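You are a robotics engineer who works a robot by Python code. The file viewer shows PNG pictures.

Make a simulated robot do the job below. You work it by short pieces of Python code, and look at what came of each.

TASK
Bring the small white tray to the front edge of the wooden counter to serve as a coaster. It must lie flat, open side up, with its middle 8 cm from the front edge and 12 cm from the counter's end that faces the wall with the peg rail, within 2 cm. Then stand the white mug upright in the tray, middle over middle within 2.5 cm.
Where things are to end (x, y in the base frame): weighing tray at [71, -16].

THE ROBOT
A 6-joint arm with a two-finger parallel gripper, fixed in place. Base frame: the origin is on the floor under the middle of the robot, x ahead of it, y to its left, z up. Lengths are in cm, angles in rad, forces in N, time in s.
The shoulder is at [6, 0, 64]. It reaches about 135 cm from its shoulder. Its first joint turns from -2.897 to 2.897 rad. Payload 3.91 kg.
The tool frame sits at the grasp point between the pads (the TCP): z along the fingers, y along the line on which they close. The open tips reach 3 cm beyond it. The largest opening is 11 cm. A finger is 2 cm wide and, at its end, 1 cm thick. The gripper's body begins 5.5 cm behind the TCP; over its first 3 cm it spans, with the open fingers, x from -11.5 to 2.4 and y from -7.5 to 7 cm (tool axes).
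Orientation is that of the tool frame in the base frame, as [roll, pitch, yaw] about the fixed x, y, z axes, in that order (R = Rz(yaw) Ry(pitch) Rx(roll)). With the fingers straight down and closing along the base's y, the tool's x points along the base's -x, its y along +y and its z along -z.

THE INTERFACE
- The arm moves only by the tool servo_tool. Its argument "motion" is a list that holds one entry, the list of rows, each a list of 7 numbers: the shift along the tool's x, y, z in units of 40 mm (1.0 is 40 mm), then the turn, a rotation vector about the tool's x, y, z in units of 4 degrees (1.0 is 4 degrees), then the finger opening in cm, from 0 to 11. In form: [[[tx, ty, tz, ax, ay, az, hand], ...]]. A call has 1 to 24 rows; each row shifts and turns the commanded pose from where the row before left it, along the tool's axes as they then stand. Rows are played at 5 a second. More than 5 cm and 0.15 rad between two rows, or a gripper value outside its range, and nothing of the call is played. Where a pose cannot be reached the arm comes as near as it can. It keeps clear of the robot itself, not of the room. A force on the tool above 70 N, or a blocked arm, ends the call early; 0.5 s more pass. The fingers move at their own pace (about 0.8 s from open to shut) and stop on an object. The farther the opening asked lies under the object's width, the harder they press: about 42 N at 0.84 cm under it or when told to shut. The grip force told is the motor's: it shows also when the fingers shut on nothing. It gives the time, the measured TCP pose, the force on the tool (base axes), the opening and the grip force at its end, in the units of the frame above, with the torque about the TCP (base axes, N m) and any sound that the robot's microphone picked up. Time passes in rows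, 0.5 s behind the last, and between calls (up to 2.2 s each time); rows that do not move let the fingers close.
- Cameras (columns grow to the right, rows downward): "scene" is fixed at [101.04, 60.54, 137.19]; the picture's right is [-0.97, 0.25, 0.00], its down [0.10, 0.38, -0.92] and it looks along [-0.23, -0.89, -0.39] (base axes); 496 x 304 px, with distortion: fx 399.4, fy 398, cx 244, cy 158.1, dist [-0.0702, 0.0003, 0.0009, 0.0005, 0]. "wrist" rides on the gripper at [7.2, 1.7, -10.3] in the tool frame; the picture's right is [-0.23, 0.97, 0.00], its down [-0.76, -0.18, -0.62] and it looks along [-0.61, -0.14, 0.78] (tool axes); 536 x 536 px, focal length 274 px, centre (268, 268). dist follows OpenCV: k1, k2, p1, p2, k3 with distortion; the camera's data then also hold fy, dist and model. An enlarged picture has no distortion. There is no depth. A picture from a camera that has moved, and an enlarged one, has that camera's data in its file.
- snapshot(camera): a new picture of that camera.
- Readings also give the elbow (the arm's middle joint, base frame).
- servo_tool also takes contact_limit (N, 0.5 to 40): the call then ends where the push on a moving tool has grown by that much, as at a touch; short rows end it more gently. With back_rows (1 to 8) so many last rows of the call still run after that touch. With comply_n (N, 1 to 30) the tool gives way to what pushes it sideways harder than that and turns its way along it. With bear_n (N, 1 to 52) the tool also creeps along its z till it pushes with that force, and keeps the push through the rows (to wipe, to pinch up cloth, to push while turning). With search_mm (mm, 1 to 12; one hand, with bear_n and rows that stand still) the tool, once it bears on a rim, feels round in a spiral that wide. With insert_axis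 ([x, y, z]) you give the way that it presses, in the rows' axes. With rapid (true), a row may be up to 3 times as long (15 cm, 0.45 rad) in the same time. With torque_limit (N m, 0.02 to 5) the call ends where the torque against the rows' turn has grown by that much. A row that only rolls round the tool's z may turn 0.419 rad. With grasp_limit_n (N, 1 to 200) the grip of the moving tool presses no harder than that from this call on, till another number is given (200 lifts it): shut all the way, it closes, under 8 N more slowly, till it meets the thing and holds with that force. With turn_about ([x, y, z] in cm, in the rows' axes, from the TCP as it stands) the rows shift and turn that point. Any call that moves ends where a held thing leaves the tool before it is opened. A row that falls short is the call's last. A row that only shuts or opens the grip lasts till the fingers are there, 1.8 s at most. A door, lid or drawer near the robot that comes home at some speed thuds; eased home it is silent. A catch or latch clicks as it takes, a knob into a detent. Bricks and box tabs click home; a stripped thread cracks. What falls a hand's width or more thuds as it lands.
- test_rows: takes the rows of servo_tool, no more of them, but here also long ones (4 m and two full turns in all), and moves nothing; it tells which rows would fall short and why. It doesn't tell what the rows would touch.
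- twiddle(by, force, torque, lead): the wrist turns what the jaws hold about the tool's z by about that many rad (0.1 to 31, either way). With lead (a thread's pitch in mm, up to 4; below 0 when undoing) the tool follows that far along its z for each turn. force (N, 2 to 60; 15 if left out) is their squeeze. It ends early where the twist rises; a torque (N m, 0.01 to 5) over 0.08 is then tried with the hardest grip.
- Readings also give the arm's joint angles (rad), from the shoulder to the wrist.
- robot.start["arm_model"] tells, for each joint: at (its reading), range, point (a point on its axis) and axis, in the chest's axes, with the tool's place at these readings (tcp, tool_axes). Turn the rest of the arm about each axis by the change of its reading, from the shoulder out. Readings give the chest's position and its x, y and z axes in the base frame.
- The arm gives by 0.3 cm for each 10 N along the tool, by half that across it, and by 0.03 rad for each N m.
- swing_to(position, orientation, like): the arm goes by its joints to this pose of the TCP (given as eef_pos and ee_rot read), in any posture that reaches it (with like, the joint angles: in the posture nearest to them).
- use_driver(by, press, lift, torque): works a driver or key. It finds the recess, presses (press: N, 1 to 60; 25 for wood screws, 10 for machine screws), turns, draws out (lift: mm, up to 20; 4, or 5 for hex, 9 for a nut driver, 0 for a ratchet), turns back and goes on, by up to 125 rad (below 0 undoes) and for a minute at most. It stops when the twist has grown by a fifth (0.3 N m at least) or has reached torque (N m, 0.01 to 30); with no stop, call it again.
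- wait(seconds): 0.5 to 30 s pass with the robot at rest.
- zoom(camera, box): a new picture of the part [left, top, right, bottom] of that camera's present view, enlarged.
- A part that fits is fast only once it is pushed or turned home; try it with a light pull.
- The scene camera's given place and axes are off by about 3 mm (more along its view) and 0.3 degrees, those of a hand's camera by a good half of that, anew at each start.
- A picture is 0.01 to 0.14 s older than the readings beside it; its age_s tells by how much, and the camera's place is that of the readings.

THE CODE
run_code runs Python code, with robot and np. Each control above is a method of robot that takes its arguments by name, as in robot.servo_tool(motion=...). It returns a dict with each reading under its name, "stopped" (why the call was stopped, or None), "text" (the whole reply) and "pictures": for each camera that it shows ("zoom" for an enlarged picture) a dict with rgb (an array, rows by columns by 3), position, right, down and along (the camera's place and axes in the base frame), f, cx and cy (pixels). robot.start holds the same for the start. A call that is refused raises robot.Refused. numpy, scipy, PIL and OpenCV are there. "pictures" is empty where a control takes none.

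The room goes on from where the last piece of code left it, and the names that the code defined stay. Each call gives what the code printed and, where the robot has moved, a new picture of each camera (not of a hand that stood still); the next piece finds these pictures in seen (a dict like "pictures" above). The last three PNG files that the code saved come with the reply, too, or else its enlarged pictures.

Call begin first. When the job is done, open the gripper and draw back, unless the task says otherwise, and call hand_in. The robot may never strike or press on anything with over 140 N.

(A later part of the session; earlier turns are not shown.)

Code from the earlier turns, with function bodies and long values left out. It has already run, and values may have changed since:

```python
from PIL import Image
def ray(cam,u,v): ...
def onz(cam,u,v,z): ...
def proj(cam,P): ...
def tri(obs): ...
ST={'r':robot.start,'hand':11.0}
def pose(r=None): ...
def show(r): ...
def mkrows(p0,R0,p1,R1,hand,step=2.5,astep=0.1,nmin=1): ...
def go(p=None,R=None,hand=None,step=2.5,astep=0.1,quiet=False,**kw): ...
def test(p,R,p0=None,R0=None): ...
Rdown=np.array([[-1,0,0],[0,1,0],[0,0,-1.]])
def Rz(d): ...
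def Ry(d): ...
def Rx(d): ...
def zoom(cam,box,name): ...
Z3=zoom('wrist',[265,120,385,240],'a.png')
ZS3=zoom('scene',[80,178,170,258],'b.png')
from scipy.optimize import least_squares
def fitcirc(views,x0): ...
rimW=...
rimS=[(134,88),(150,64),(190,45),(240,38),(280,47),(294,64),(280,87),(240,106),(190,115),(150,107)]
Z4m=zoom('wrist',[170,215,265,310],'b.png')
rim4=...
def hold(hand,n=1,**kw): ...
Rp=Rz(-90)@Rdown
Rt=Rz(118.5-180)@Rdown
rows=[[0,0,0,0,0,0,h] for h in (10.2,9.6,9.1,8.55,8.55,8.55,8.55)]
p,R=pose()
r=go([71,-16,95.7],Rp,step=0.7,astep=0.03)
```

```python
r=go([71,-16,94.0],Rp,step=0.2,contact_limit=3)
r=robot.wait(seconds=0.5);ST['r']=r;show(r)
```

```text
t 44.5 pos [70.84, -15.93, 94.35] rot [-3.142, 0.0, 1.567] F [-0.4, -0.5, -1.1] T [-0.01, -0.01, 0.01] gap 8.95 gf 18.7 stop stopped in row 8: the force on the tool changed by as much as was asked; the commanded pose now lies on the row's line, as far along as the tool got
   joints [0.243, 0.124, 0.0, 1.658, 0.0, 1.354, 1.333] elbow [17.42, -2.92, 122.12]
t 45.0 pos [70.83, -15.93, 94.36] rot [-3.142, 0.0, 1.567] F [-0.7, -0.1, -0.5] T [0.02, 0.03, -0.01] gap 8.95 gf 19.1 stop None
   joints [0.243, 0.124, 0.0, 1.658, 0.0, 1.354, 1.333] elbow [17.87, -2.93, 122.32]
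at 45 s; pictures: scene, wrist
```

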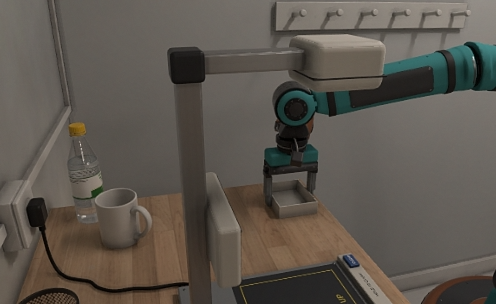

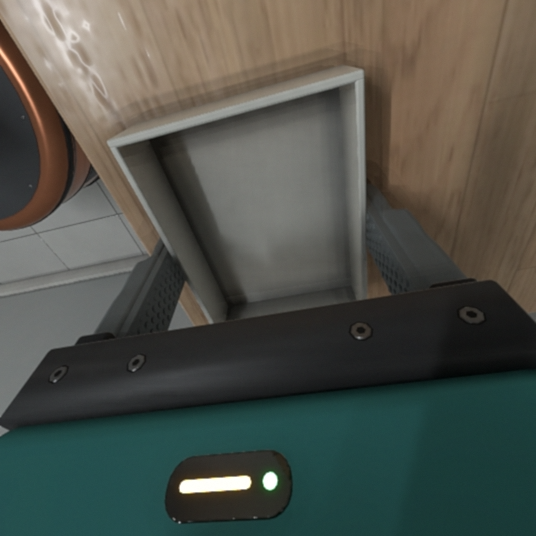

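```python
rows=[[0,0,0,0,0,0,h] for h in (9.1,9.7,10.4,11,11)]
r=robot.servo_tool(motion=[rows]);ST['r']=r;ST['hand']=11;show(r)
p,R=pose()
r=go(p+[0,0,5],R,step=1)
r=go([71,-20,108],Rp,step=2)
W7=r['pictures']['wrist']
```

```text
t 46.7 pos [70.9, -15.92, 94.47] rot [-3.139, -0.002, 1.567] F [-0.6, 0.0, -0.7] T [0.03, 0.04, 0.01] gap 10.95 gf 0.1 stop None
   joints [0.243, 0.126, 0.0, 1.658, 0.002, 1.36, 1.332] elbow [17.73, -2.97, 122.14]
t 48.1 pos [70.9, -15.83, 99.42] rot [-3.139, -0.002, 1.567] F [-0.2, 0.0, 0.1] T [0.03, 0.02, -0.02] gap 10.95 gf 0.1 stop None
   joints [0.241, 0.119, 0.0, 1.574, 0.002, 1.449, 1.333] elbow [17.23, -2.91, 122.1]
t 49.5 pos [71.2, -20.19, 107.94] rot [-3.139, -0.004, 1.567] F [0.9, -0.3, 0.3] T [0.01, 0.01, -0.02] gap 10.95 gf 0.0 stop None
   joints [0.302, 0.15, 0.0, 1.381, 0.002, 1.613, 1.272] elbow [19.06, -3.96, 121.69]
Traceback (most recent call last):
  File "code25", line 6, in <module>
    W7=r['pictures']['wrist']
       ~~~~~~~~~~~~~^^^^^^^^^
KeyError: 'wrist'
at 50 s; pictures: scene, wrist
```

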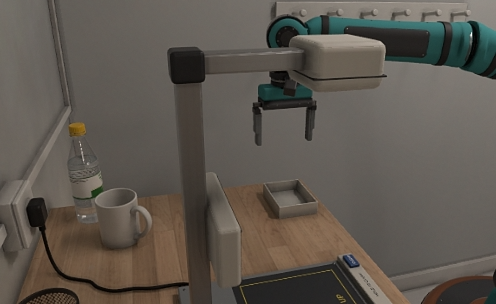

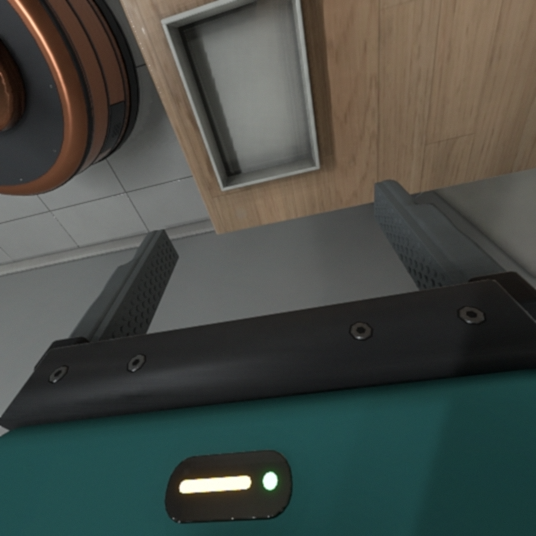

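```python
W7=seen['wrist']
P=[onz(W7,*q,94.05) for q in [(161,20),(221,191),(320,168)]];print(P,(P[0]+P[2])/2)
print('corner',onz(W7,217,234,91.05),'front',onz(W7,121,0,91.05),'end',onz(W7,374,201,91.05),onz(W7,535,168,91.05))
phi=5
Rm=Rz(phi)@Ry(-30)@Rdown
zt=Rm[:,2];print(zt)
mug=np.array([108.3,-10.85,98.2])
pre=mug-zt*14
print(pre,test(pre,Rm))
r=go([80,-16,112],Rz(-30)@Ry(-10)@Rdown)
r=go(pre+[-4,0,1],Rm)
```

```text
[array([66.38, -9.89, 94.05]), array([ 66.33, -21.85,  94.05]), array([ 75.4 , -21.81,  94.05])] [ 70.89 -15.85  94.05]
corner [ 63.34 -27.73  91.05] front [63.27 -7.87 91.05] end [ 80.85 -27.62  91.05] [ 96.04 -27.62  91.05]
[ 0.5   0.04 -0.87]
[101.33 -11.46 110.32] every row is in reach
t 52.2 pos [79.86, -15.77, 112.16] rot [-3.134, 0.18, 2.623] F [0.2, 0.2, -0.2] T [0.0, 0.0, 0.02] gap 10.95 gf 0.1 stop None
   joints [0.194, 0.23, 0.0, 1.204, -0.065, 1.538, 0.323] elbow [23.82, -3.63, 120.69]
t 54.3 pos [97.1, -11.52, 111.29] rot [-3.141, 0.524, -3.059] F [0.4, 0.9, -0.1] T [0.01, 0.02, 0.01] gap 10.95 gf 0.1 stop None
   joints [0.152, 0.41, 0.0, 1.007, 0.126, 1.211, -0.248] elbow [33.63, -4.16, 116.29]
at 54 s; pictures: scene, wrist
```

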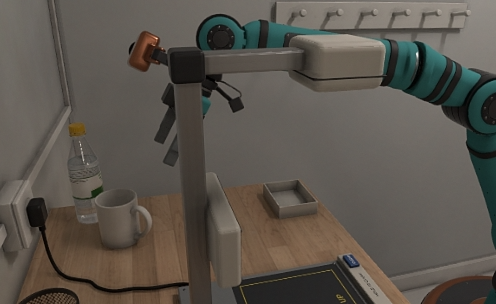

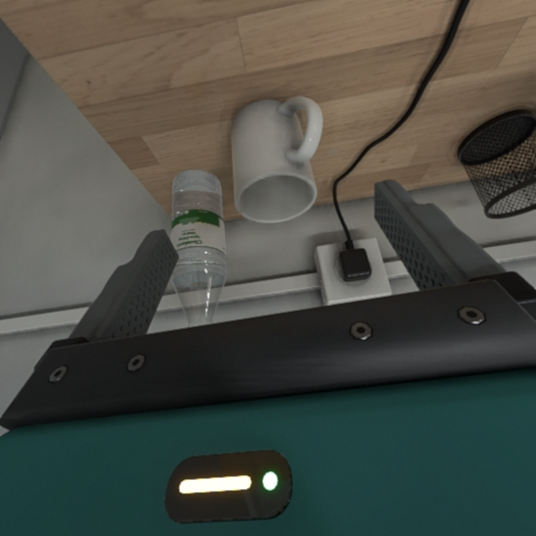

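```python
W8=seen['wrist']
Z8=zoom('wrist',[205,85,350,230],'a.png')
```

```text
at 54 s; pictures: a.png
```

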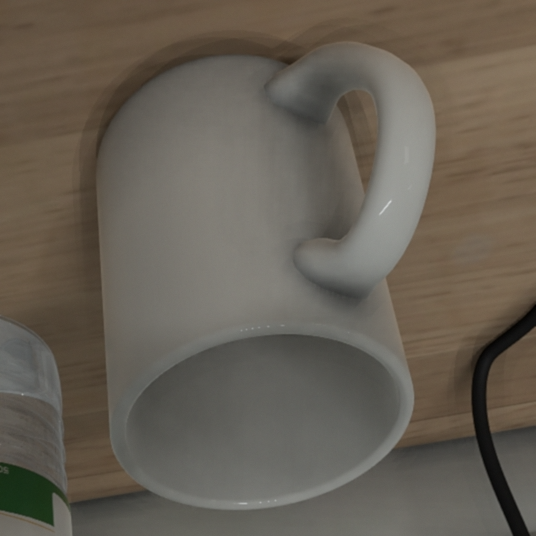

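```python
rim8=[(110,435),(122,393),(160,359),(220,332),(290,322),(350,331),(398,357),(414,400),(398,443),(350,480),(290,504),(240,510),(180,503),(130,476)]
print(fitcirc([(Z3,rimW),(ZS3,rimS),(Z4m,rim4),(Z8,rim8)],[108,-11,100,4]))
print(fitcirc([(Z3,rimW),(Z4m,rim4),(Z8,rim8)],[108,-11,100,4]))
for z in (100.3,100.5,100.7):
    P=np.array([onz(Z8,*q,z) for q in rim8]);s=least_squares(lambda x:np.hypot(P[:,0]-x[0],P[:,1]-x[1])-x[2],[108,-11,4]);print(z,s.x,np.abs(s.fun).max())
# handle plane
def onplane(cam,q,c,ang):
    n=np.array([-np.sin(np.radians(ang)),np.cos(np.radians(ang)),0]);u=np.array([np.cos(np.radians(ang)),np.sin(np.radians(ang)),0])
    p,d=ray(cam,*q);X=p+d*((c-p)@n)/(d@n);return np.array([(X-c)@u,X[2]])
c=np.array([108.25,-10.87,0])
mid4=[(338,155),(375,160),(410,182),(437,220),(436,262),(410,303),(375,325),(345,315)]
midS=[(292,220),(315,212),(335,192),(342,165),(335,138),(315,118),(295,114)]
mid8=[(300,92),(330,68),(370,72),(402,105),(406,160),(390,215),(365,262),(330,268)]
for ang in (142,145,148):
    print(ang)
    for cam,m in [(Z4m,mid4),(ZS3,midS),(Z8,mid8)]: print('  ',np.array([onplane(cam,q,c,ang) for q in m]).round(1).tolist())
print('outer',np.array([onplane(ZS3,q,c,145) for q in [(300,232),(320,222),(340,202),(351,178),(353,160)]]).round(1).tolist())
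```

```text
(array([108.23, -10.88, 100.47,   4.02]), np.float64(0.24769439805703808))
(array([108.62, -10.81, 100.22,   4.09]), np.float64(0.09924679160667527))
100.3 [108.49 -10.84   4.07] 0.057450876030634035
100.5 [108.21 -10.84   4.02] 0.05674291616365679
100.7 [107.93 -10.83   3.97] 0.05603495699569638
142
   [[3.6, 92.3], [4.9, 92.9], [6.1, 94.1], [6.9, 95.8], [6.8, 97.3], [6.0, 98.5], [4.8, 99.0], [3.9, 98.4]]
   [[4.0, 92.7], [5.6, 93.6], [7.0, 95.2], [7.6, 97.0], [7.4, 98.5], [6.3, 99.4], [5.0, 99.3]]
   [[3.9, 92.3], [5.1, 92.8], [6.3, 94.4], [7.0, 96.3], [6.7, 97.8], [5.9, 98.6], [4.9, 99.1], [3.7, 98.2]]
145
   [[3.7, 92.5], [5.0, 93.1], [6.2, 94.4], [7.1, 96.1], [7.0, 97.6], [6.1, 98.8], [5.0, 99.2], [4.0, 98.5]]
   [[3.8, 92.5], [5.3, 93.4], [6.7, 94.9], [7.3, 96.7], [7.1, 98.2], [6.0, 99.1], [4.8, 99.1]]
   [[4.1, 92.6], [5.4, 93.3], [6.6, 95.0], [7.3, 96.9], [7.0, 98.3], [6.2, 99.0], [5.1, 99.4], [3.9, 98.5]]
148
   [[3.8, 92.6], [5.2, 93.4], [6.4, 94.7], [7.3, 96.4], [7.2, 97.9], [6.3, 99.0], [5.1, 99.4], [4.1, 98.7]]
   [[3.7, 92.4], [5.1, 93.2], [6.5, 94.7], [7.1, 96.4], [6.8, 97.9], [5.8, 98.9], [4.6, 99.0]]
   [[4.4, 93.1], [5.7, 93.8], [7.0, 95.6], [7.6, 97.5], [7.4, 98.8], [6.5, 99.5], [5.4, 99.8], [4.2, 98.8]]
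outer [[4.2, 91.9], [5.6, 92.8], [7.0, 94.4], [7.8, 96.0], [8.0, 97.1]]
at 54 s; pictures: none, as the robot has not moved
```

```python
print(test(mug,Rm))
r=go(mug-zt*12,Rm,step=1.5)
r=go(mug-zt*6,Rm,step=1.0,contact_limit=4)
```

```text
every row is in reach
t 55.6 pos [102.36, -11.04, 108.67] rot [3.139, 0.524, -3.053] F [-0.6, -0.1, -0.1] T [-0.01, 0.0, 0.0] gap 10.95 gf 0.1 stop None
   joints [0.14, 0.513, 0.0, 0.892, 0.124, 1.222, -0.241] elbow [38.61, -4.58, 113.36]
t 58.5 pos [105.21, -11.29, 103.29] rot [3.139, 0.524, -3.053] F [0.9, -0.1, -0.1] T [-0.03, 0.01, 0.0] gap 10.95 gf 0.1 stop None
   joints [0.138, 0.557, 0.0, 0.92, 0.126, 1.152, -0.248] elbow [40.96, -4.71, 112.09]
at 59 s; pictures: scene, wrist
```

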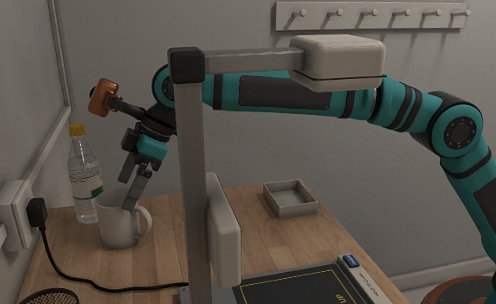

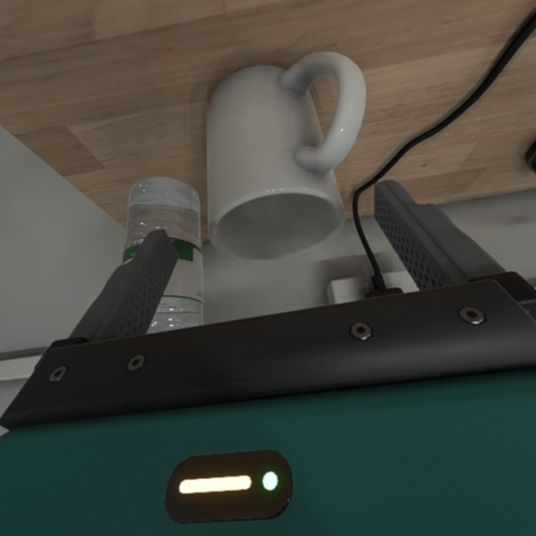

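```python
W9=seen['wrist']
rim9=[(209,234),(217,212),(245,195),(285,187),(320,192),(340,204),(345,218),(333,237),(300,253),(260,259),(228,255)]
for z in (100.3,100.5,100.7):
    P=np.array([onz(W9,*q,z) for q in rim9]);s=least_squares(lambda x:np.hypot(P[:,0]-x[0],P[:,1]-x[1])-x[2],[108,-11,4]);print(z,s.x,np.abs(s.fun).max())
r=go(mug,Rm,step=0.8,contact_limit=4)
```

```text
100.3 [108.56 -10.89   4.15] 0.1283888323686897
100.5 [108.2  -10.89   4.05] 0.12532098554972215
100.7 [107.85 -10.88   3.96] 0.12225316597146474
t 61.3 pos [108.56, -11.06, 98.29] rot [3.139, 0.524, -3.053] F [-0.2, 0.3, 0.9] T [0.0, -0.02, 0.01] gap 10.95 gf 0.0 stop None
   joints [0.129, 0.614, 0.0, 0.915, 0.124, 1.096, -0.246] elbow [43.46, -4.71, 109.7]
at 61 s; pictures: scene, wrist
```

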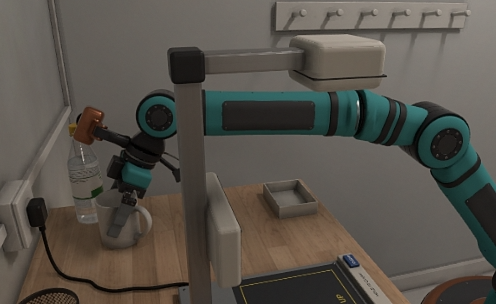

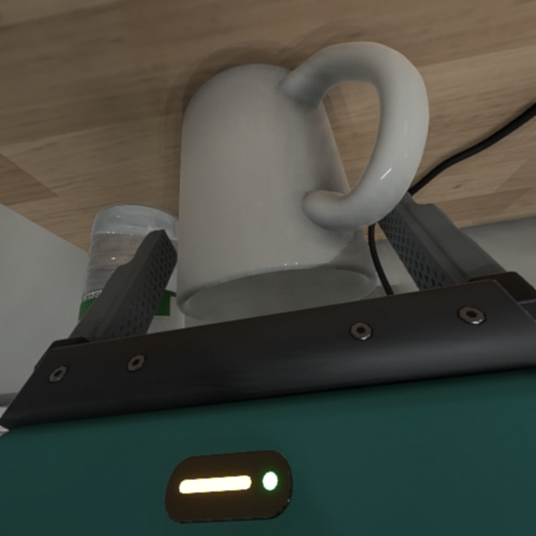

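```python
p,R=pose()
r=go(p+[-0.2,0.13,-0.05],R,step=0.2)
Wpre=robot.snapshot(camera='wrist')['pictures']['wrist']
rows=[[0,0,0,0,0,0,h] for h in (10,9.2,8.6,8.1,7.6,7.0,7.0,7.0,7.0)]
r=robot.servo_tool(motion=[rows],grasp_limit_n=200);ST['r']=r;ST['hand']=7.0;show(r)
Wg=robot.snapshot(camera='wrist')['pictures']['wrist'];pg,Rg=pose()
Image.fromarray(Wg['rgb']).save('a.png')
if r['grasp_force']>25:
    r=go(pg+[0,0,1.3],Rg,step=0.4)
    r=robot.wait(seconds=1.5);ST['r']=r;show(r)
```

```text
t 62.1 pos [108.33, -10.82, 98.14] rot [3.139, 0.524, -3.053] F [-0.4, 0.0, -0.9] T [-0.01, -0.03, 0.0] gap 10.95 gf 0.2 stop None
   joints [0.127, 0.609, 0.0, 0.925, 0.124, 1.093, -0.246] elbow [43.48, -4.83, 109.99]
t 64.4 pos [108.36, -10.82, 98.17] rot [-3.137, 0.525, -3.06] F [0.1, -0.3, 0.0] T [0.07, -0.09, -0.02] gap 7.92 gf 40.7 stop None
   joints [0.126, 0.607, 0.0, 0.929, 0.115, 1.086, -0.236] elbow [43.07, -4.71, 110.0]
t 65.6 pos [108.55, -10.98, 99.5] rot [-3.135, 0.524, -3.058] F [-0.7, -0.1, -3.6] T [0.0, -0.01, 0.02] gap 7.92 gf 40.8 stop None
   joints [0.127, 0.616, 0.0, 0.888, 0.11, 1.117, -0.232] elbow [43.57, -4.89, 109.63]
t 67.1 pos [108.55, -10.97, 99.47] rot [-3.135, 0.524, -3.058] F [0.3, 0.5, -2.4] T [0.01, 0.05, 0.0] gap 7.92 gf 40.7 stop None
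   joints [0.127, 0.614, 0.0, 0.89, 0.112, 1.117, -0.232] elbow [43.57, -4.89, 109.63]
at 67 s; pictures: scene, wrist, a.png
```

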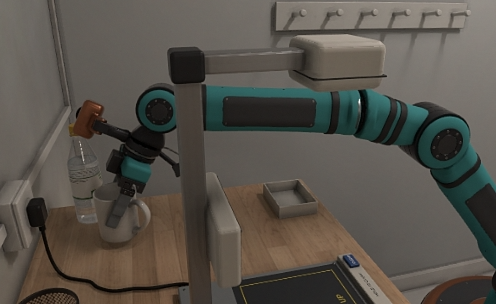

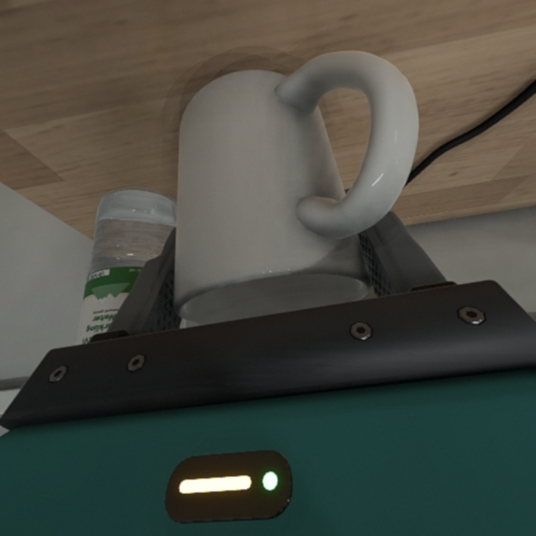

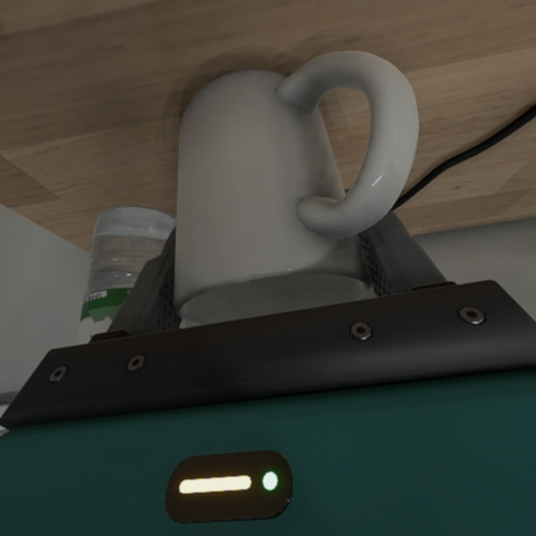

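```python
Rq=Rz(-55)@Rg
print(test([85,-16,99.6],Rq))
r=go([97,-12,99.6],Rg,step=0.8)
if not r['stopped']:
    r=go([85,-16.5,99.6],Rq,step=0.8,astep=0.045)
```

```text
every row is in reach
t 70.4 pos [96.93, -11.96, 99.41] rot [-3.135, 0.524, -3.058] F [-0.2, 0.0, -3.2] T [-0.02, -0.03, 0.02] gap 7.92 gf 41.3 stop None
   joints [0.157, 0.379, 0.0, 1.271, 0.138, 0.977, -0.288] elbow [31.91, -4.07, 117.45]
t 75.3 pos [85.13, -16.54, 99.62] rot [3.14, 0.519, 2.262] F [0.5, -0.2, -3.3] T [0.02, 0.03, 0.02] gap 7.92 gf 41.3 stop None
   joints [0.119, 0.225, 0.0, 1.484, -0.4, 1.068, 0.89] elbow [23.45, -2.46, 120.91]
at 75 s; pictures: scene, wrist
```

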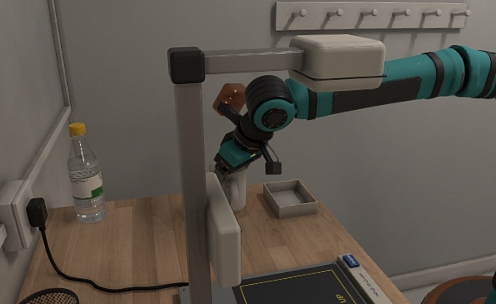

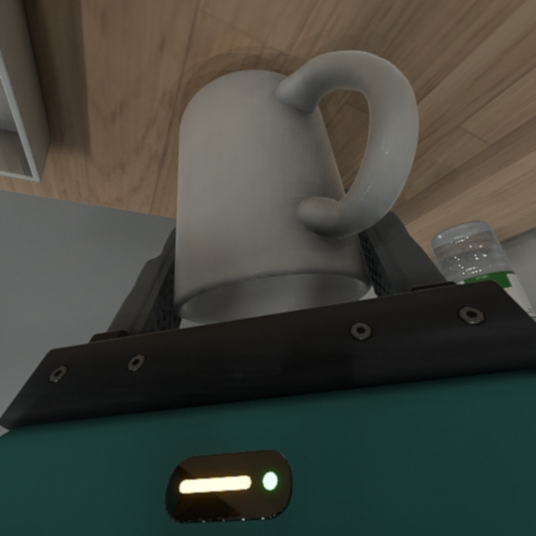

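```python
r=go([84,-17,102.3],Rq,step=0.7)
if not r['stopped']:
    r=go([70.9,-17.1,102.3],Rq,step=0.8)
Wa=robot.snapshot(camera='wrist')['pictures']['wrist']
ZSa=zoom('scene',[250,160,335,225],'a.png')
Za=zoom('wrist',[90,0,440,350],'b.png')
```

```text
t 76.7 pos [83.88, -17.0, 102.35] rot [-3.133, 0.525, 2.267] F [0.0, -0.5, -2.4] T [-0.02, -0.03, 0.0] gap 7.92 gf 40.8 stop None
   joints [0.126, 0.204, 0.0, 1.461, -0.396, 1.108, 0.864] elbow [22.35, -2.2, 121.07]
t 80.9 pos [71.06, -16.91, 102.41] rot [-3.139, 0.528, 2.259] F [-1.3, 0.2, -3.1] T [-0.02, -0.01, 0.0] gap 7.92 gf 40.9 stop None
   joints [0.152, -0.01, 0.0, 1.721, -0.401, 1.056, 0.866] elbow [9.97, -0.44, 123.36]
at 81 s; pictures: scene, wrist, a.png, b.png
```

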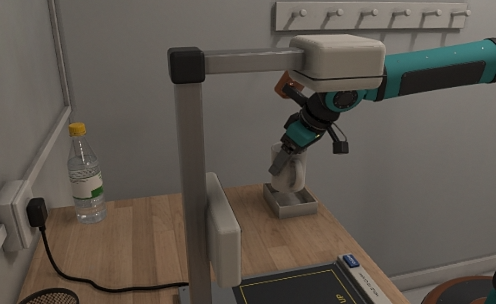

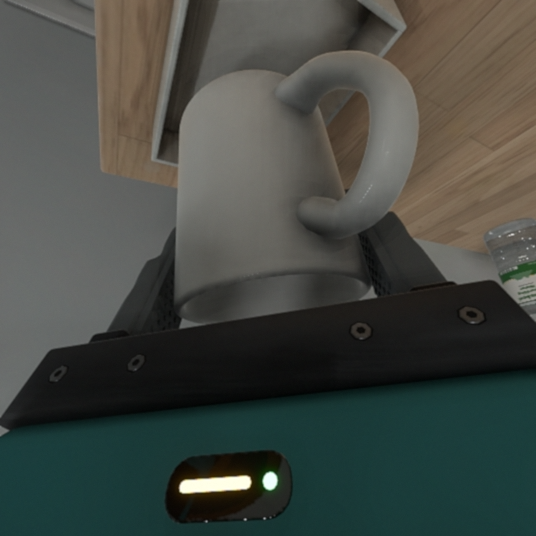

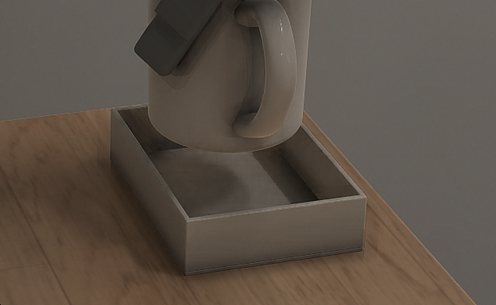

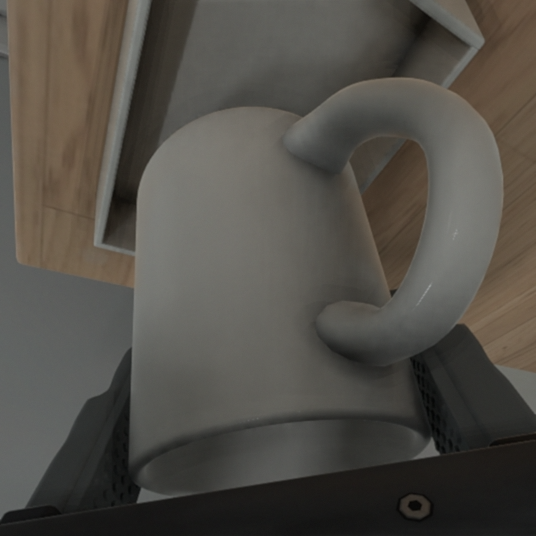

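```python
def axis_from_sil(cam,L,Rr,rad=4.0,x0=(71,-17)):
    def res(x):
        o=[]
        for s,pts in ((1,L),(-1,Rr)):
            for q in pts:
                p,d=ray(cam,*q);d2=d[:2]/np.linalg.norm(d[:2]);v=np.array(x)-p[:2]
                o.append(abs(d2[0]*v[1]-d2[1]*v[0])-rad)
        return o
    s=least_squares(res,x0);return s.x,s.fun
print('wrist tray',[onz(Za,*q,94.05) for q in [(94,246),(485,42),(132,0),(140,0),(103,240),(474,45)]])
print('wrist mug',axis_from_sil(Za,[(136,220),(133,300),(131,400)],[(362,203),(385,280),(428,430)]))
print('wrist mug rim near',[onz(Za,*q,100.5+4.2) for q in [(131,470),(200,432),(300,414),(400,419),(431,438)]])
print('scene tray',[onz(ZSa,*q,94.05) for q in [(186,220),(366,196),(111,109),(191,216),(359,194)]])
print('scene mug',axis_from_sil(ZSa,[(148,90),(148,10)],[(305,90),(310,10)]))
print('scene mug bottom',[onz(ZSa,*q,95.25) for q in [(160,133),(190,147),(230,152),(270,147),(297,130)]])
def crop(im,box,s,name):
    Image.fromarray(im).crop(box).resize(((box[2]-box[0])*s,(box[3]-box[1])*s),Image.BICUBIC).save(name)
im=ZSa['rgb'].astype(float);im=np.clip((im-30)*2.2,0,255).astype(np.uint8)
crop(im,(90,0,390,290),3,'a.png')
```

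```text
wrist tray [array([ 66.13, -21.77,  94.05]), array([75.12, -9.87, 94.05]), array([ 66.  , -13.11,  94.05]), array([ 66.17, -13.02,  94.05]), array([ 66.42, -21.31,  94.05]), array([ 74.88, -10.06,  94.05])]
wrist mug (array([ 70.93, -17.1 ]), array([-0.05,  0.01,  0.03, -0.08, -0.  ,  0.08]))
wrist mug rim near [array([ 66.9 , -17.35, 104.7 ]), array([ 67.66, -14.48, 104.7 ]), array([ 69.2 , -13.21, 104.7 ]), array([ 71.57, -13.  , 104.7 ]), array([ 73.53, -13.93, 104.7 ])]
scene tray [array([ 74.9 , -10.19,  94.05]), array([ 65.91, -10.2 ,  94.05]), array([ 74.89, -22.02,  94.05]), array([ 74.55, -10.48,  94.05]), array([ 66.15, -10.46,  94.05])]
scene mug (array([ 69.55, -19.62]), array([-0.06,  0.06,  0.01, -0.01]))
scene mug bottom [array([ 74.06, -16.6 ,  95.25]), array([ 73.12, -14.84,  95.25]), array([ 71.43, -13.87,  95.25]), array([ 69.37, -13.87,  95.25]), array([ 67.42, -15.22,  95.25])]
at 81 s; pictures: a.png
```

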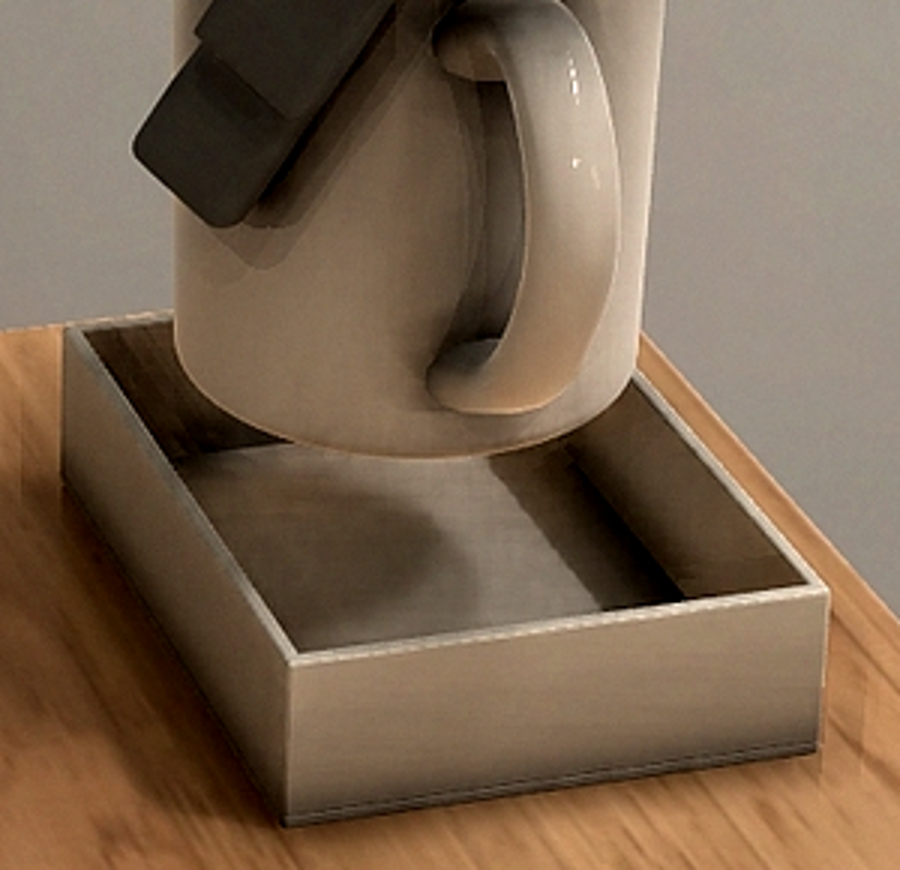

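```python
p,R=pose()
r=go(p+[-0.2,0,-0.9],R,step=0.3,contact_limit=2.5)
ZSb=zoom('scene',[250,160,335,225],'a.png')
Zb=zoom('wrist',[110,0,410,300],'b.png')
im=ZSb['rgb'].astype(float);im=np.clip((im-30)*2.2,0,255).astype(np.uint8)
crop(im,(90,0,390,290),3,'a.png')
```

```text
t 82.1 pos [70.68, -17.03, 101.37] rot [-3.14, 0.531, 2.257] F [-0.2, -0.4, -3.1] T [-0.01, 0.01, 0.01] gap 7.92 gf 40.2 stop None
   joints [0.154, -0.014, 0.0, 1.742, -0.405, 1.038, 0.874] elbow [9.8, -0.25, 123.47]
at 82 s; pictures: scene, wrist, b.png, a.png
```

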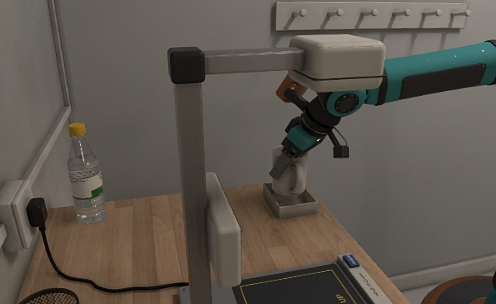

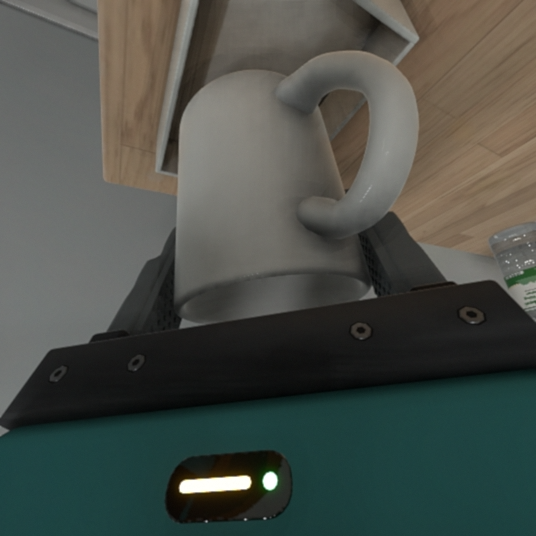

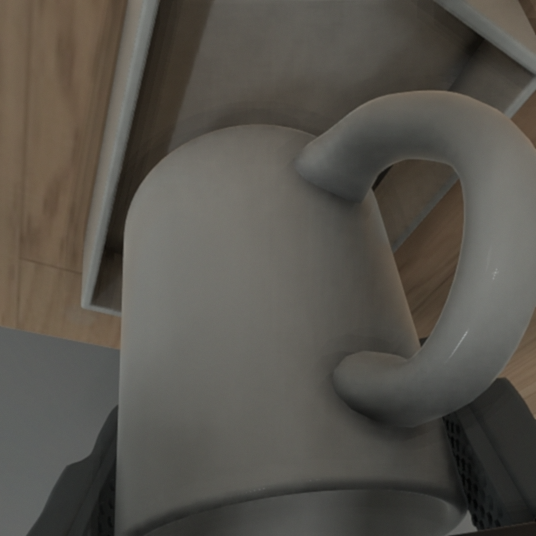

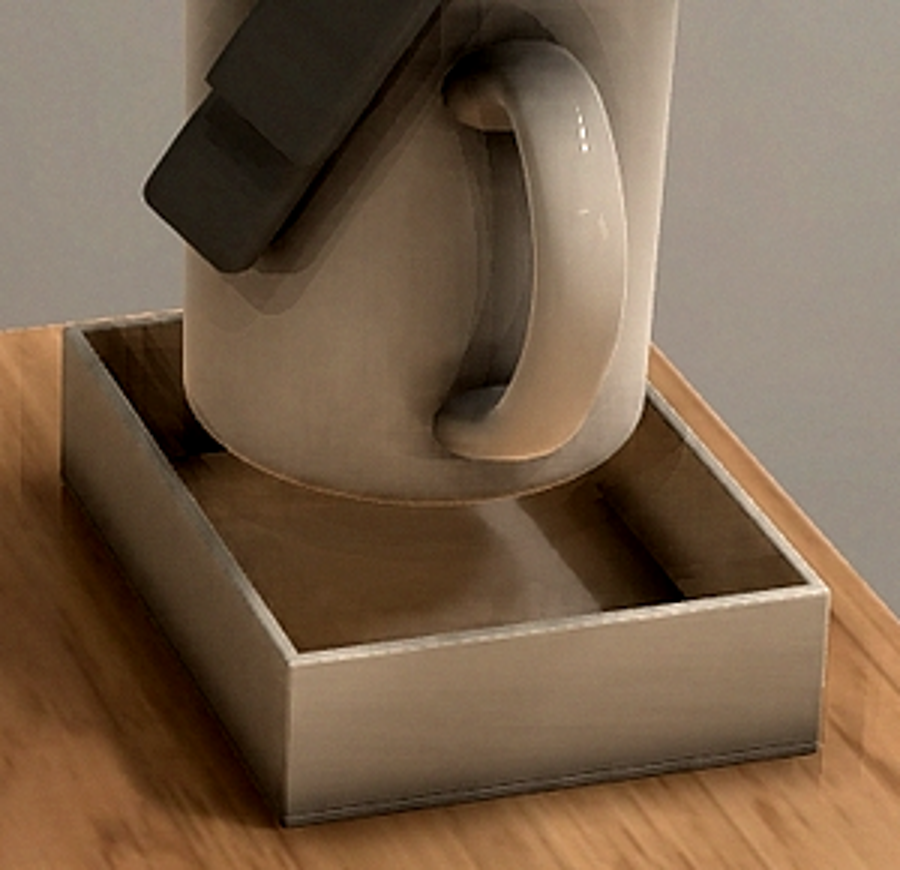

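```python
print('wrist tray',[onz(Zb,*q,94.05) for q in [(81,308),(90,304),(157,0),(535,75),(395,250)]])
print('wrist mug',axis_from_sil(Zb,[(123,250),(120,350),(116,500)],[(378,205),(405,300),(462,490)]))
print('wrist mug bottom',[onz(Zb,*q,94.3) for q in [(130,205),(160,160),(200,135),(250,124),(300,131)]])
f=lambda x,y:(x/3+90,y/3)
print('scene mug',axis_from_sil(ZSb,[f(184,380),f(186,10)],[f(647,380),f(678,10)]))
print('scene mug bottom',[onz(ZSb,*f(*q),94.3) for q in [(200,420),(240,458),(330,492),(430,503),(530,494),(600,465),(635,430)]])
```

```text
wrist tray [array([ 66.3 , -21.98,  94.05]), array([ 66.55, -21.68,  94.05]), array([ 66.52, -12.61,  94.05]), array([ 74.97, -10.21,  94.05]), array([ 75.23, -15.69,  94.05])]
wrist mug (array([ 70.83, -17.31]), array([-0.05, -0.  ,  0.04, -0.1 , -0.03,  0.13]))
wrist mug bottom [array([ 66.95, -17.13,  94.3 ]), array([ 67.36, -15.57,  94.3 ]), array([ 68.08, -14.59,  94.3 ]), array([ 69.09, -13.86,  94.3 ]), array([ 70.29, -13.51,  94.3 ])]
scene mug (array([ 69.38, -19.48]), array([-0.08,  0.08, -0.05,  0.05]))
scene mug bottom [array([ 73.85, -17.67,  94.3 ]), array([ 73.64, -16.22,  94.3 ]), array([ 72.6 , -14.74,  94.3 ]), array([ 71.17, -13.98,  94.3 ]), array([ 69.49, -13.87,  94.3 ]), array([ 68.02, -14.52,  94.3 ]), array([ 66.99, -15.53,  94.3 ])]
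at 82 s; pictures: none, as the robot has not moved
```

```python
p,R=pose()
r=go([p[0]+0.05,p[1],99.6],R,step=0.2,contact_limit=2.5)
ZSc=zoom('scene',[250,160,335,225],'a.png')
im=ZSc['rgb'].astype(float);im=np.clip((im-30)*2.2,0,255).astype(np.uint8)
crop(im,(90,0,390,290),3,'a.png')
```

```text
t 84.3 pos [70.64, -17.07, 99.72] rot [-3.14, 0.531, 2.257] F [0.1, 0.6, -3.2] T [-0.03, 0.0, -0.07] gap 7.92 gf 41.2 stop None
   joints [0.154, -0.012, 0.0, 1.773, -0.414, 1.009, 0.888] elbow [9.61, -0.38, 123.25]
at 84 s; pictures: scene, wrist, a.png
```

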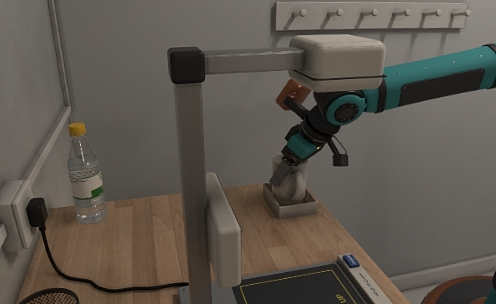

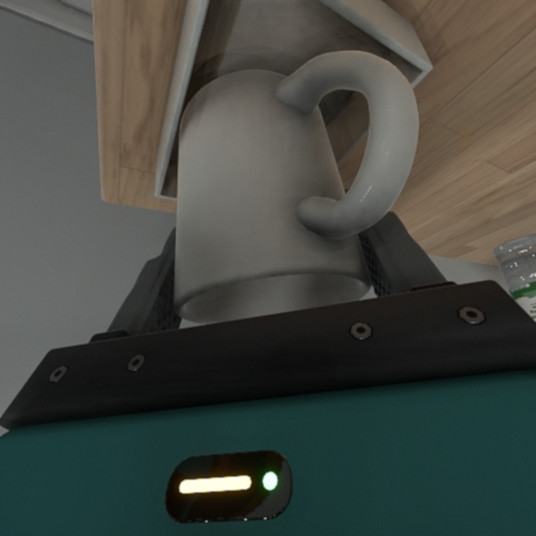

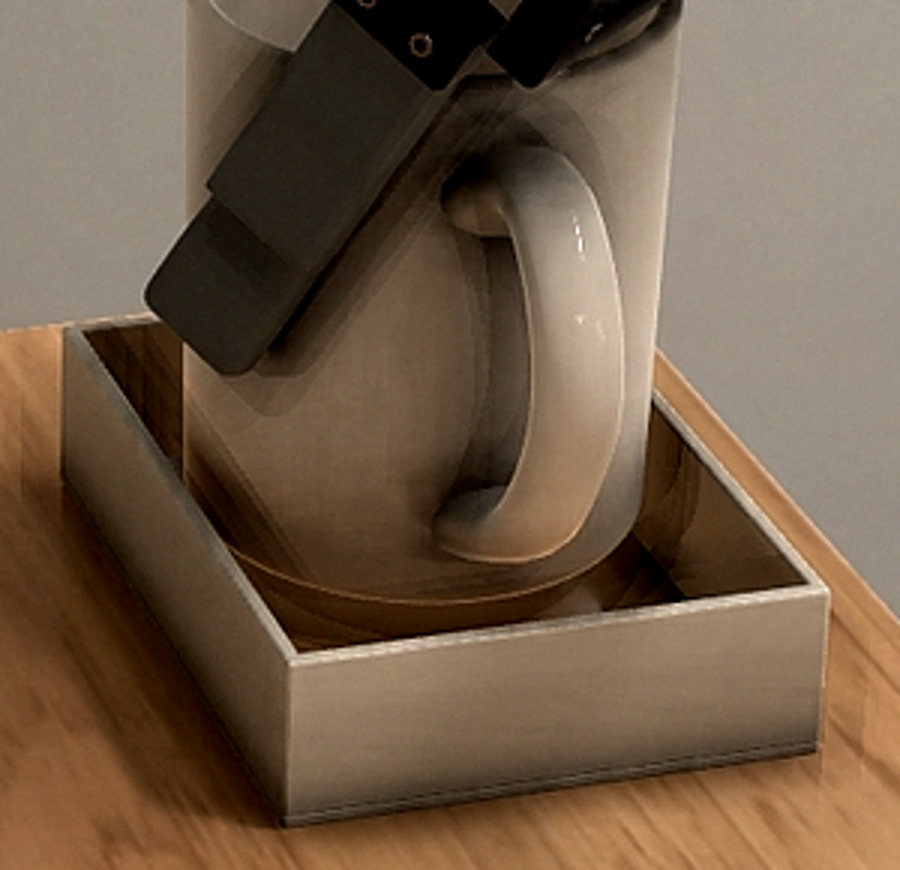

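```python
p,R=pose()
r=go([p[0],p[1],97.9],R,step=0.12,contact_limit=3.5)
r=robot.wait(seconds=0.8);ST['r']=r;show(r)
ZSc=zoom('scene',[250,160,335,225],'a.png')
im=ZSc['rgb'].astype(float);im=np.clip((im-30)*2.2,0,255).astype(np.uint8)
crop(im,(90,0,390,290),3,'a.png')
```

```text
t 87.3 pos [70.73, -16.81, 98.58] rot [-3.14, 0.531, 2.257] F [0.5, 0.5, -3.0] T [0.04, -0.04, 0.01] gap 7.92 gf 40.7 stop stopped in row 12: the force on the tool changed by as much as was asked; the commanded pose now lies on the row's line, as far along as the tool got
   joints [0.152, -0.01, 0.0, 1.791, -0.417, 0.991, 0.901] elbow [10.12, -0.38, 123.32]
t 88.1 pos [70.73, -16.9, 98.53] rot [-3.14, 0.531, 2.257] F [-0.8, -0.1, -2.5] T [-0.01, 0.0, 0.01] gap 7.92 gf 40.9 stop None
   joints [0.15, -0.012, 0.0, 1.792, -0.419, 0.991, 0.901] elbow [9.99, -0.77, 123.26]
at 88 s; pictures: scene, wrist, a.png
```

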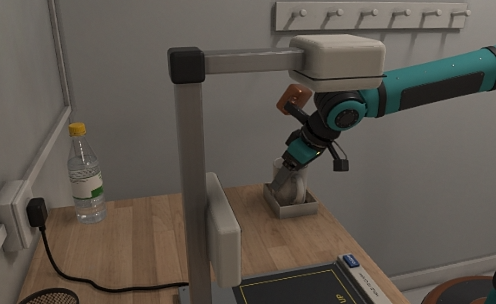

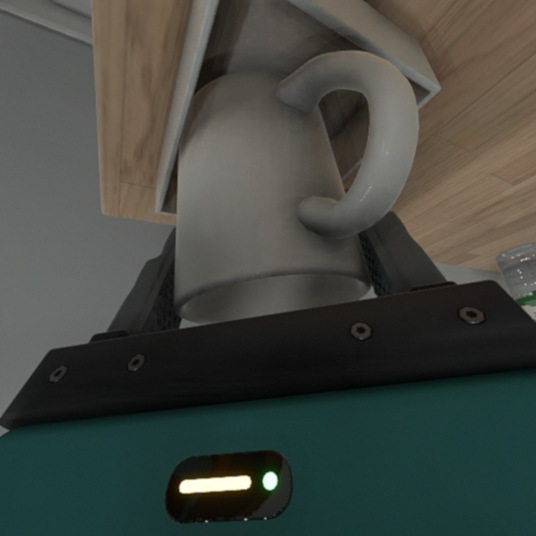

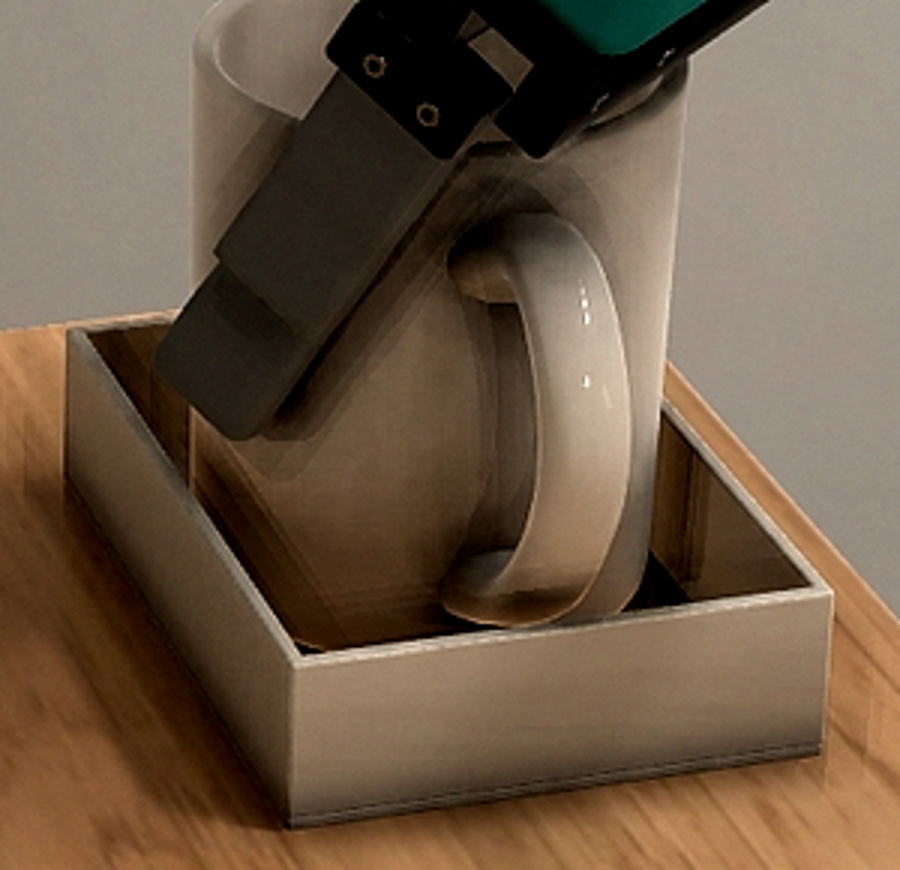

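```python
for i in range(4):
    p,R=pose()
    r=go(p+[0,0,-0.1],R,step=0.1,quiet=True)
    r=robot.wait(seconds=0.8);ST['r']=r;show(r)
    if r['wrist_force'][2]>-0.6: break
ZSc=zoom('scene',[250,160,335,225],'a.png')
im=ZSc['rgb'].astype(float);im=np.clip((im-30)*2.2,0,255).astype(np.uint8)
crop(im,(90,0,390,290),3,'a.png')
```

```text
t 89.3 pos [70.73, -16.91, 98.52] rot [-3.141, 0.531, 2.257] F [-0.2, -0.8, 0.6] T [0.07, -0.05, -0.01] gap 7.92 gf 40.9 stop None
   joints [0.152, -0.012, 0.0, 1.792, -0.417, 0.99, 0.901] elbow [9.99, -0.77, 123.26]
at 89 s; pictures: scene, wrist, a.png
```

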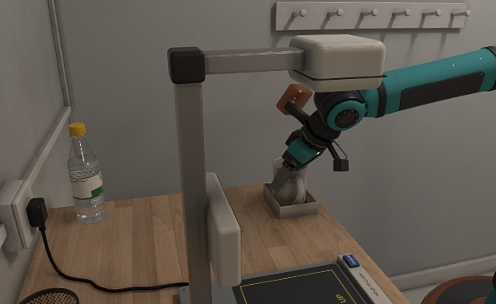

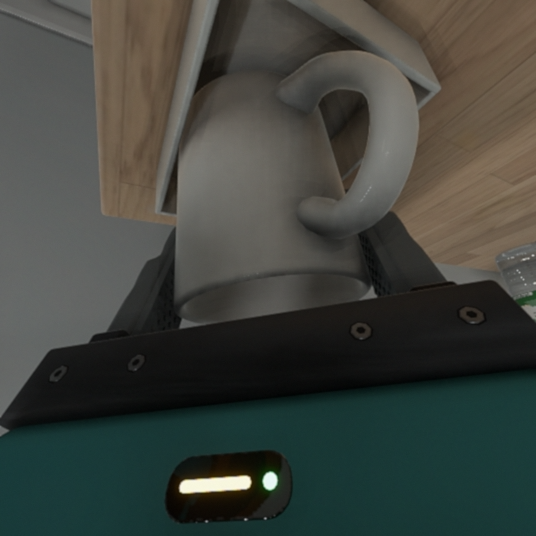

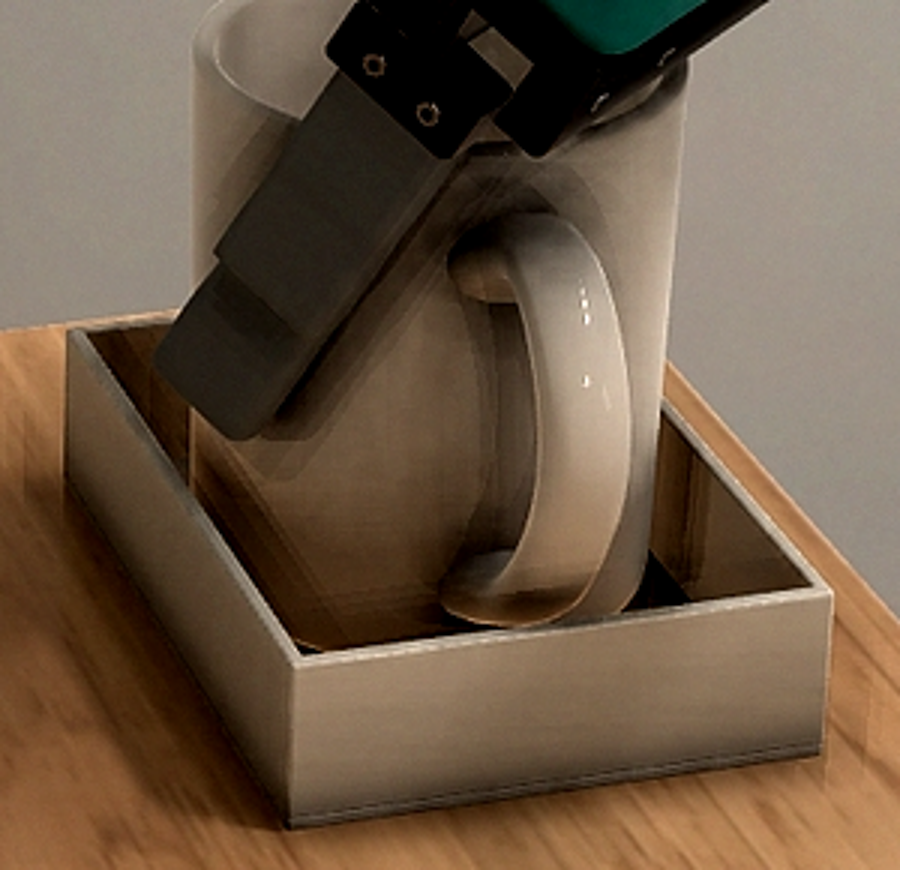

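```python
rows=[[0,0,0,0,0,0,h] for h in (7.6,8.1,8.8,9.6,10.4,11,11)]
r=robot.servo_tool(motion=[rows]);ST['r']=r;ST['hand']=11;show(r)
Image.fromarray(robot.snapshot(camera='wrist')['pictures']['wrist']['rgb']).save('a.png')
p,R=pose()
if r['finger_gap']>10.7:
    r=go(p-R[:,2]*10+[0,0,1],R,step=1.0,contact_limit=4)
```

```text
t 91.7 pos [70.65, -16.85, 98.53] rot [-3.141, 0.525, 2.258] F [-0.4, 0.0, 0.3] T [0.02, 0.03, -0.01] gap 10.99 gf 0.0 stop None
   joints [0.152, -0.01, 0.0, 1.791, -0.412, 0.993, 0.897] elbow [10.13, -0.51, 123.28]
t 96.6 pos [67.49, -13.03, 108.05] rot [-3.141, 0.525, 2.258] F [0.0, 0.6, -0.2] T [0.02, -0.02, 0.02] gap 10.99 gf 0.1 stop None
   joints [0.094, -0.079, 0.0, 1.686, -0.398, 1.175, 0.88] elbow [5.96, 0.1, 123.55]
at 97 s; pictures: scene, wrist, a.png
```

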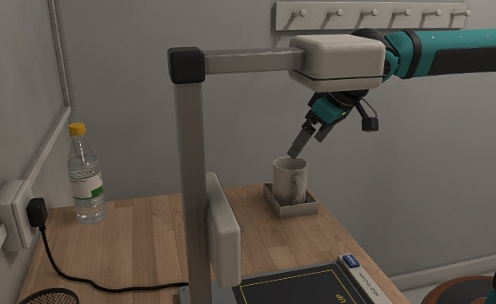

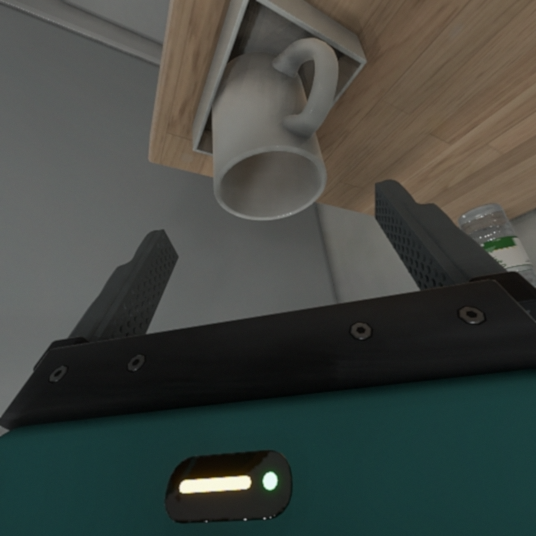

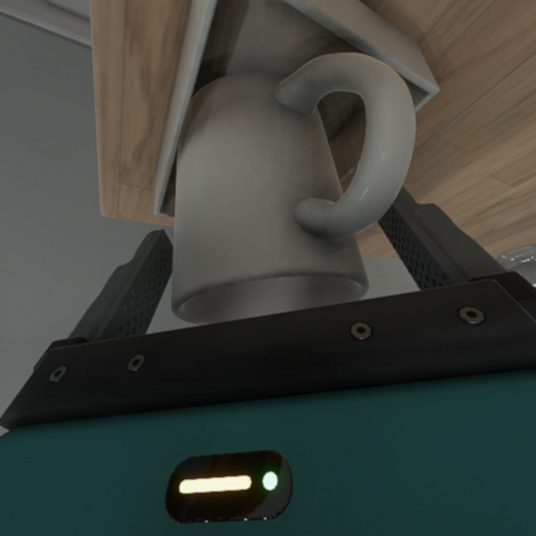

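```python
r=go([65,-15,114],Rz(-30)@Ry(-15)@Rdown,step=1.5)
r=go([58,-18,112],Rdown,step=1.5)
Wf=robot.snapshot(camera='wrist')['pictures']['wrist']
c=proj(Wf,[70.8,-17,95]);print(c)
Zf=zoom('wrist',[int(c[0]-120),int(c[1]-120),int(c[0]+120),int(c[1]+120)],'a.png')
ZSf=zoom('scene',[245,148,345,228],'b.png')
```

```text
t 98.3 pos [65.24, -15.01, 114.04] rot [-3.139, 0.264, 2.622] F [0.7, 1.3, -0.1] T [0.01, -0.04, 0.01] gap 10.99 gf 0.1 stop None
   joints [0.225, -0.049, 0.0, 1.508, -0.079, 1.428, 0.297] elbow [7.66, -0.39, 123.49]
t 100.1 pos [57.81, -18.02, 112.04] rot [3.141, -0.001, 3.141] F [0.2, -0.1, -0.4] T [0.01, -0.01, 0.01] gap 10.99 gf 0.0 stop None
   joints [0.337, -0.07, 0.0, 1.555, 0.002, 1.653, -0.337] elbow [6.3, -0.32, 123.53]
[300.41 255.58]
at 100 s; pictures: scene, wrist, a.png, b.png
```

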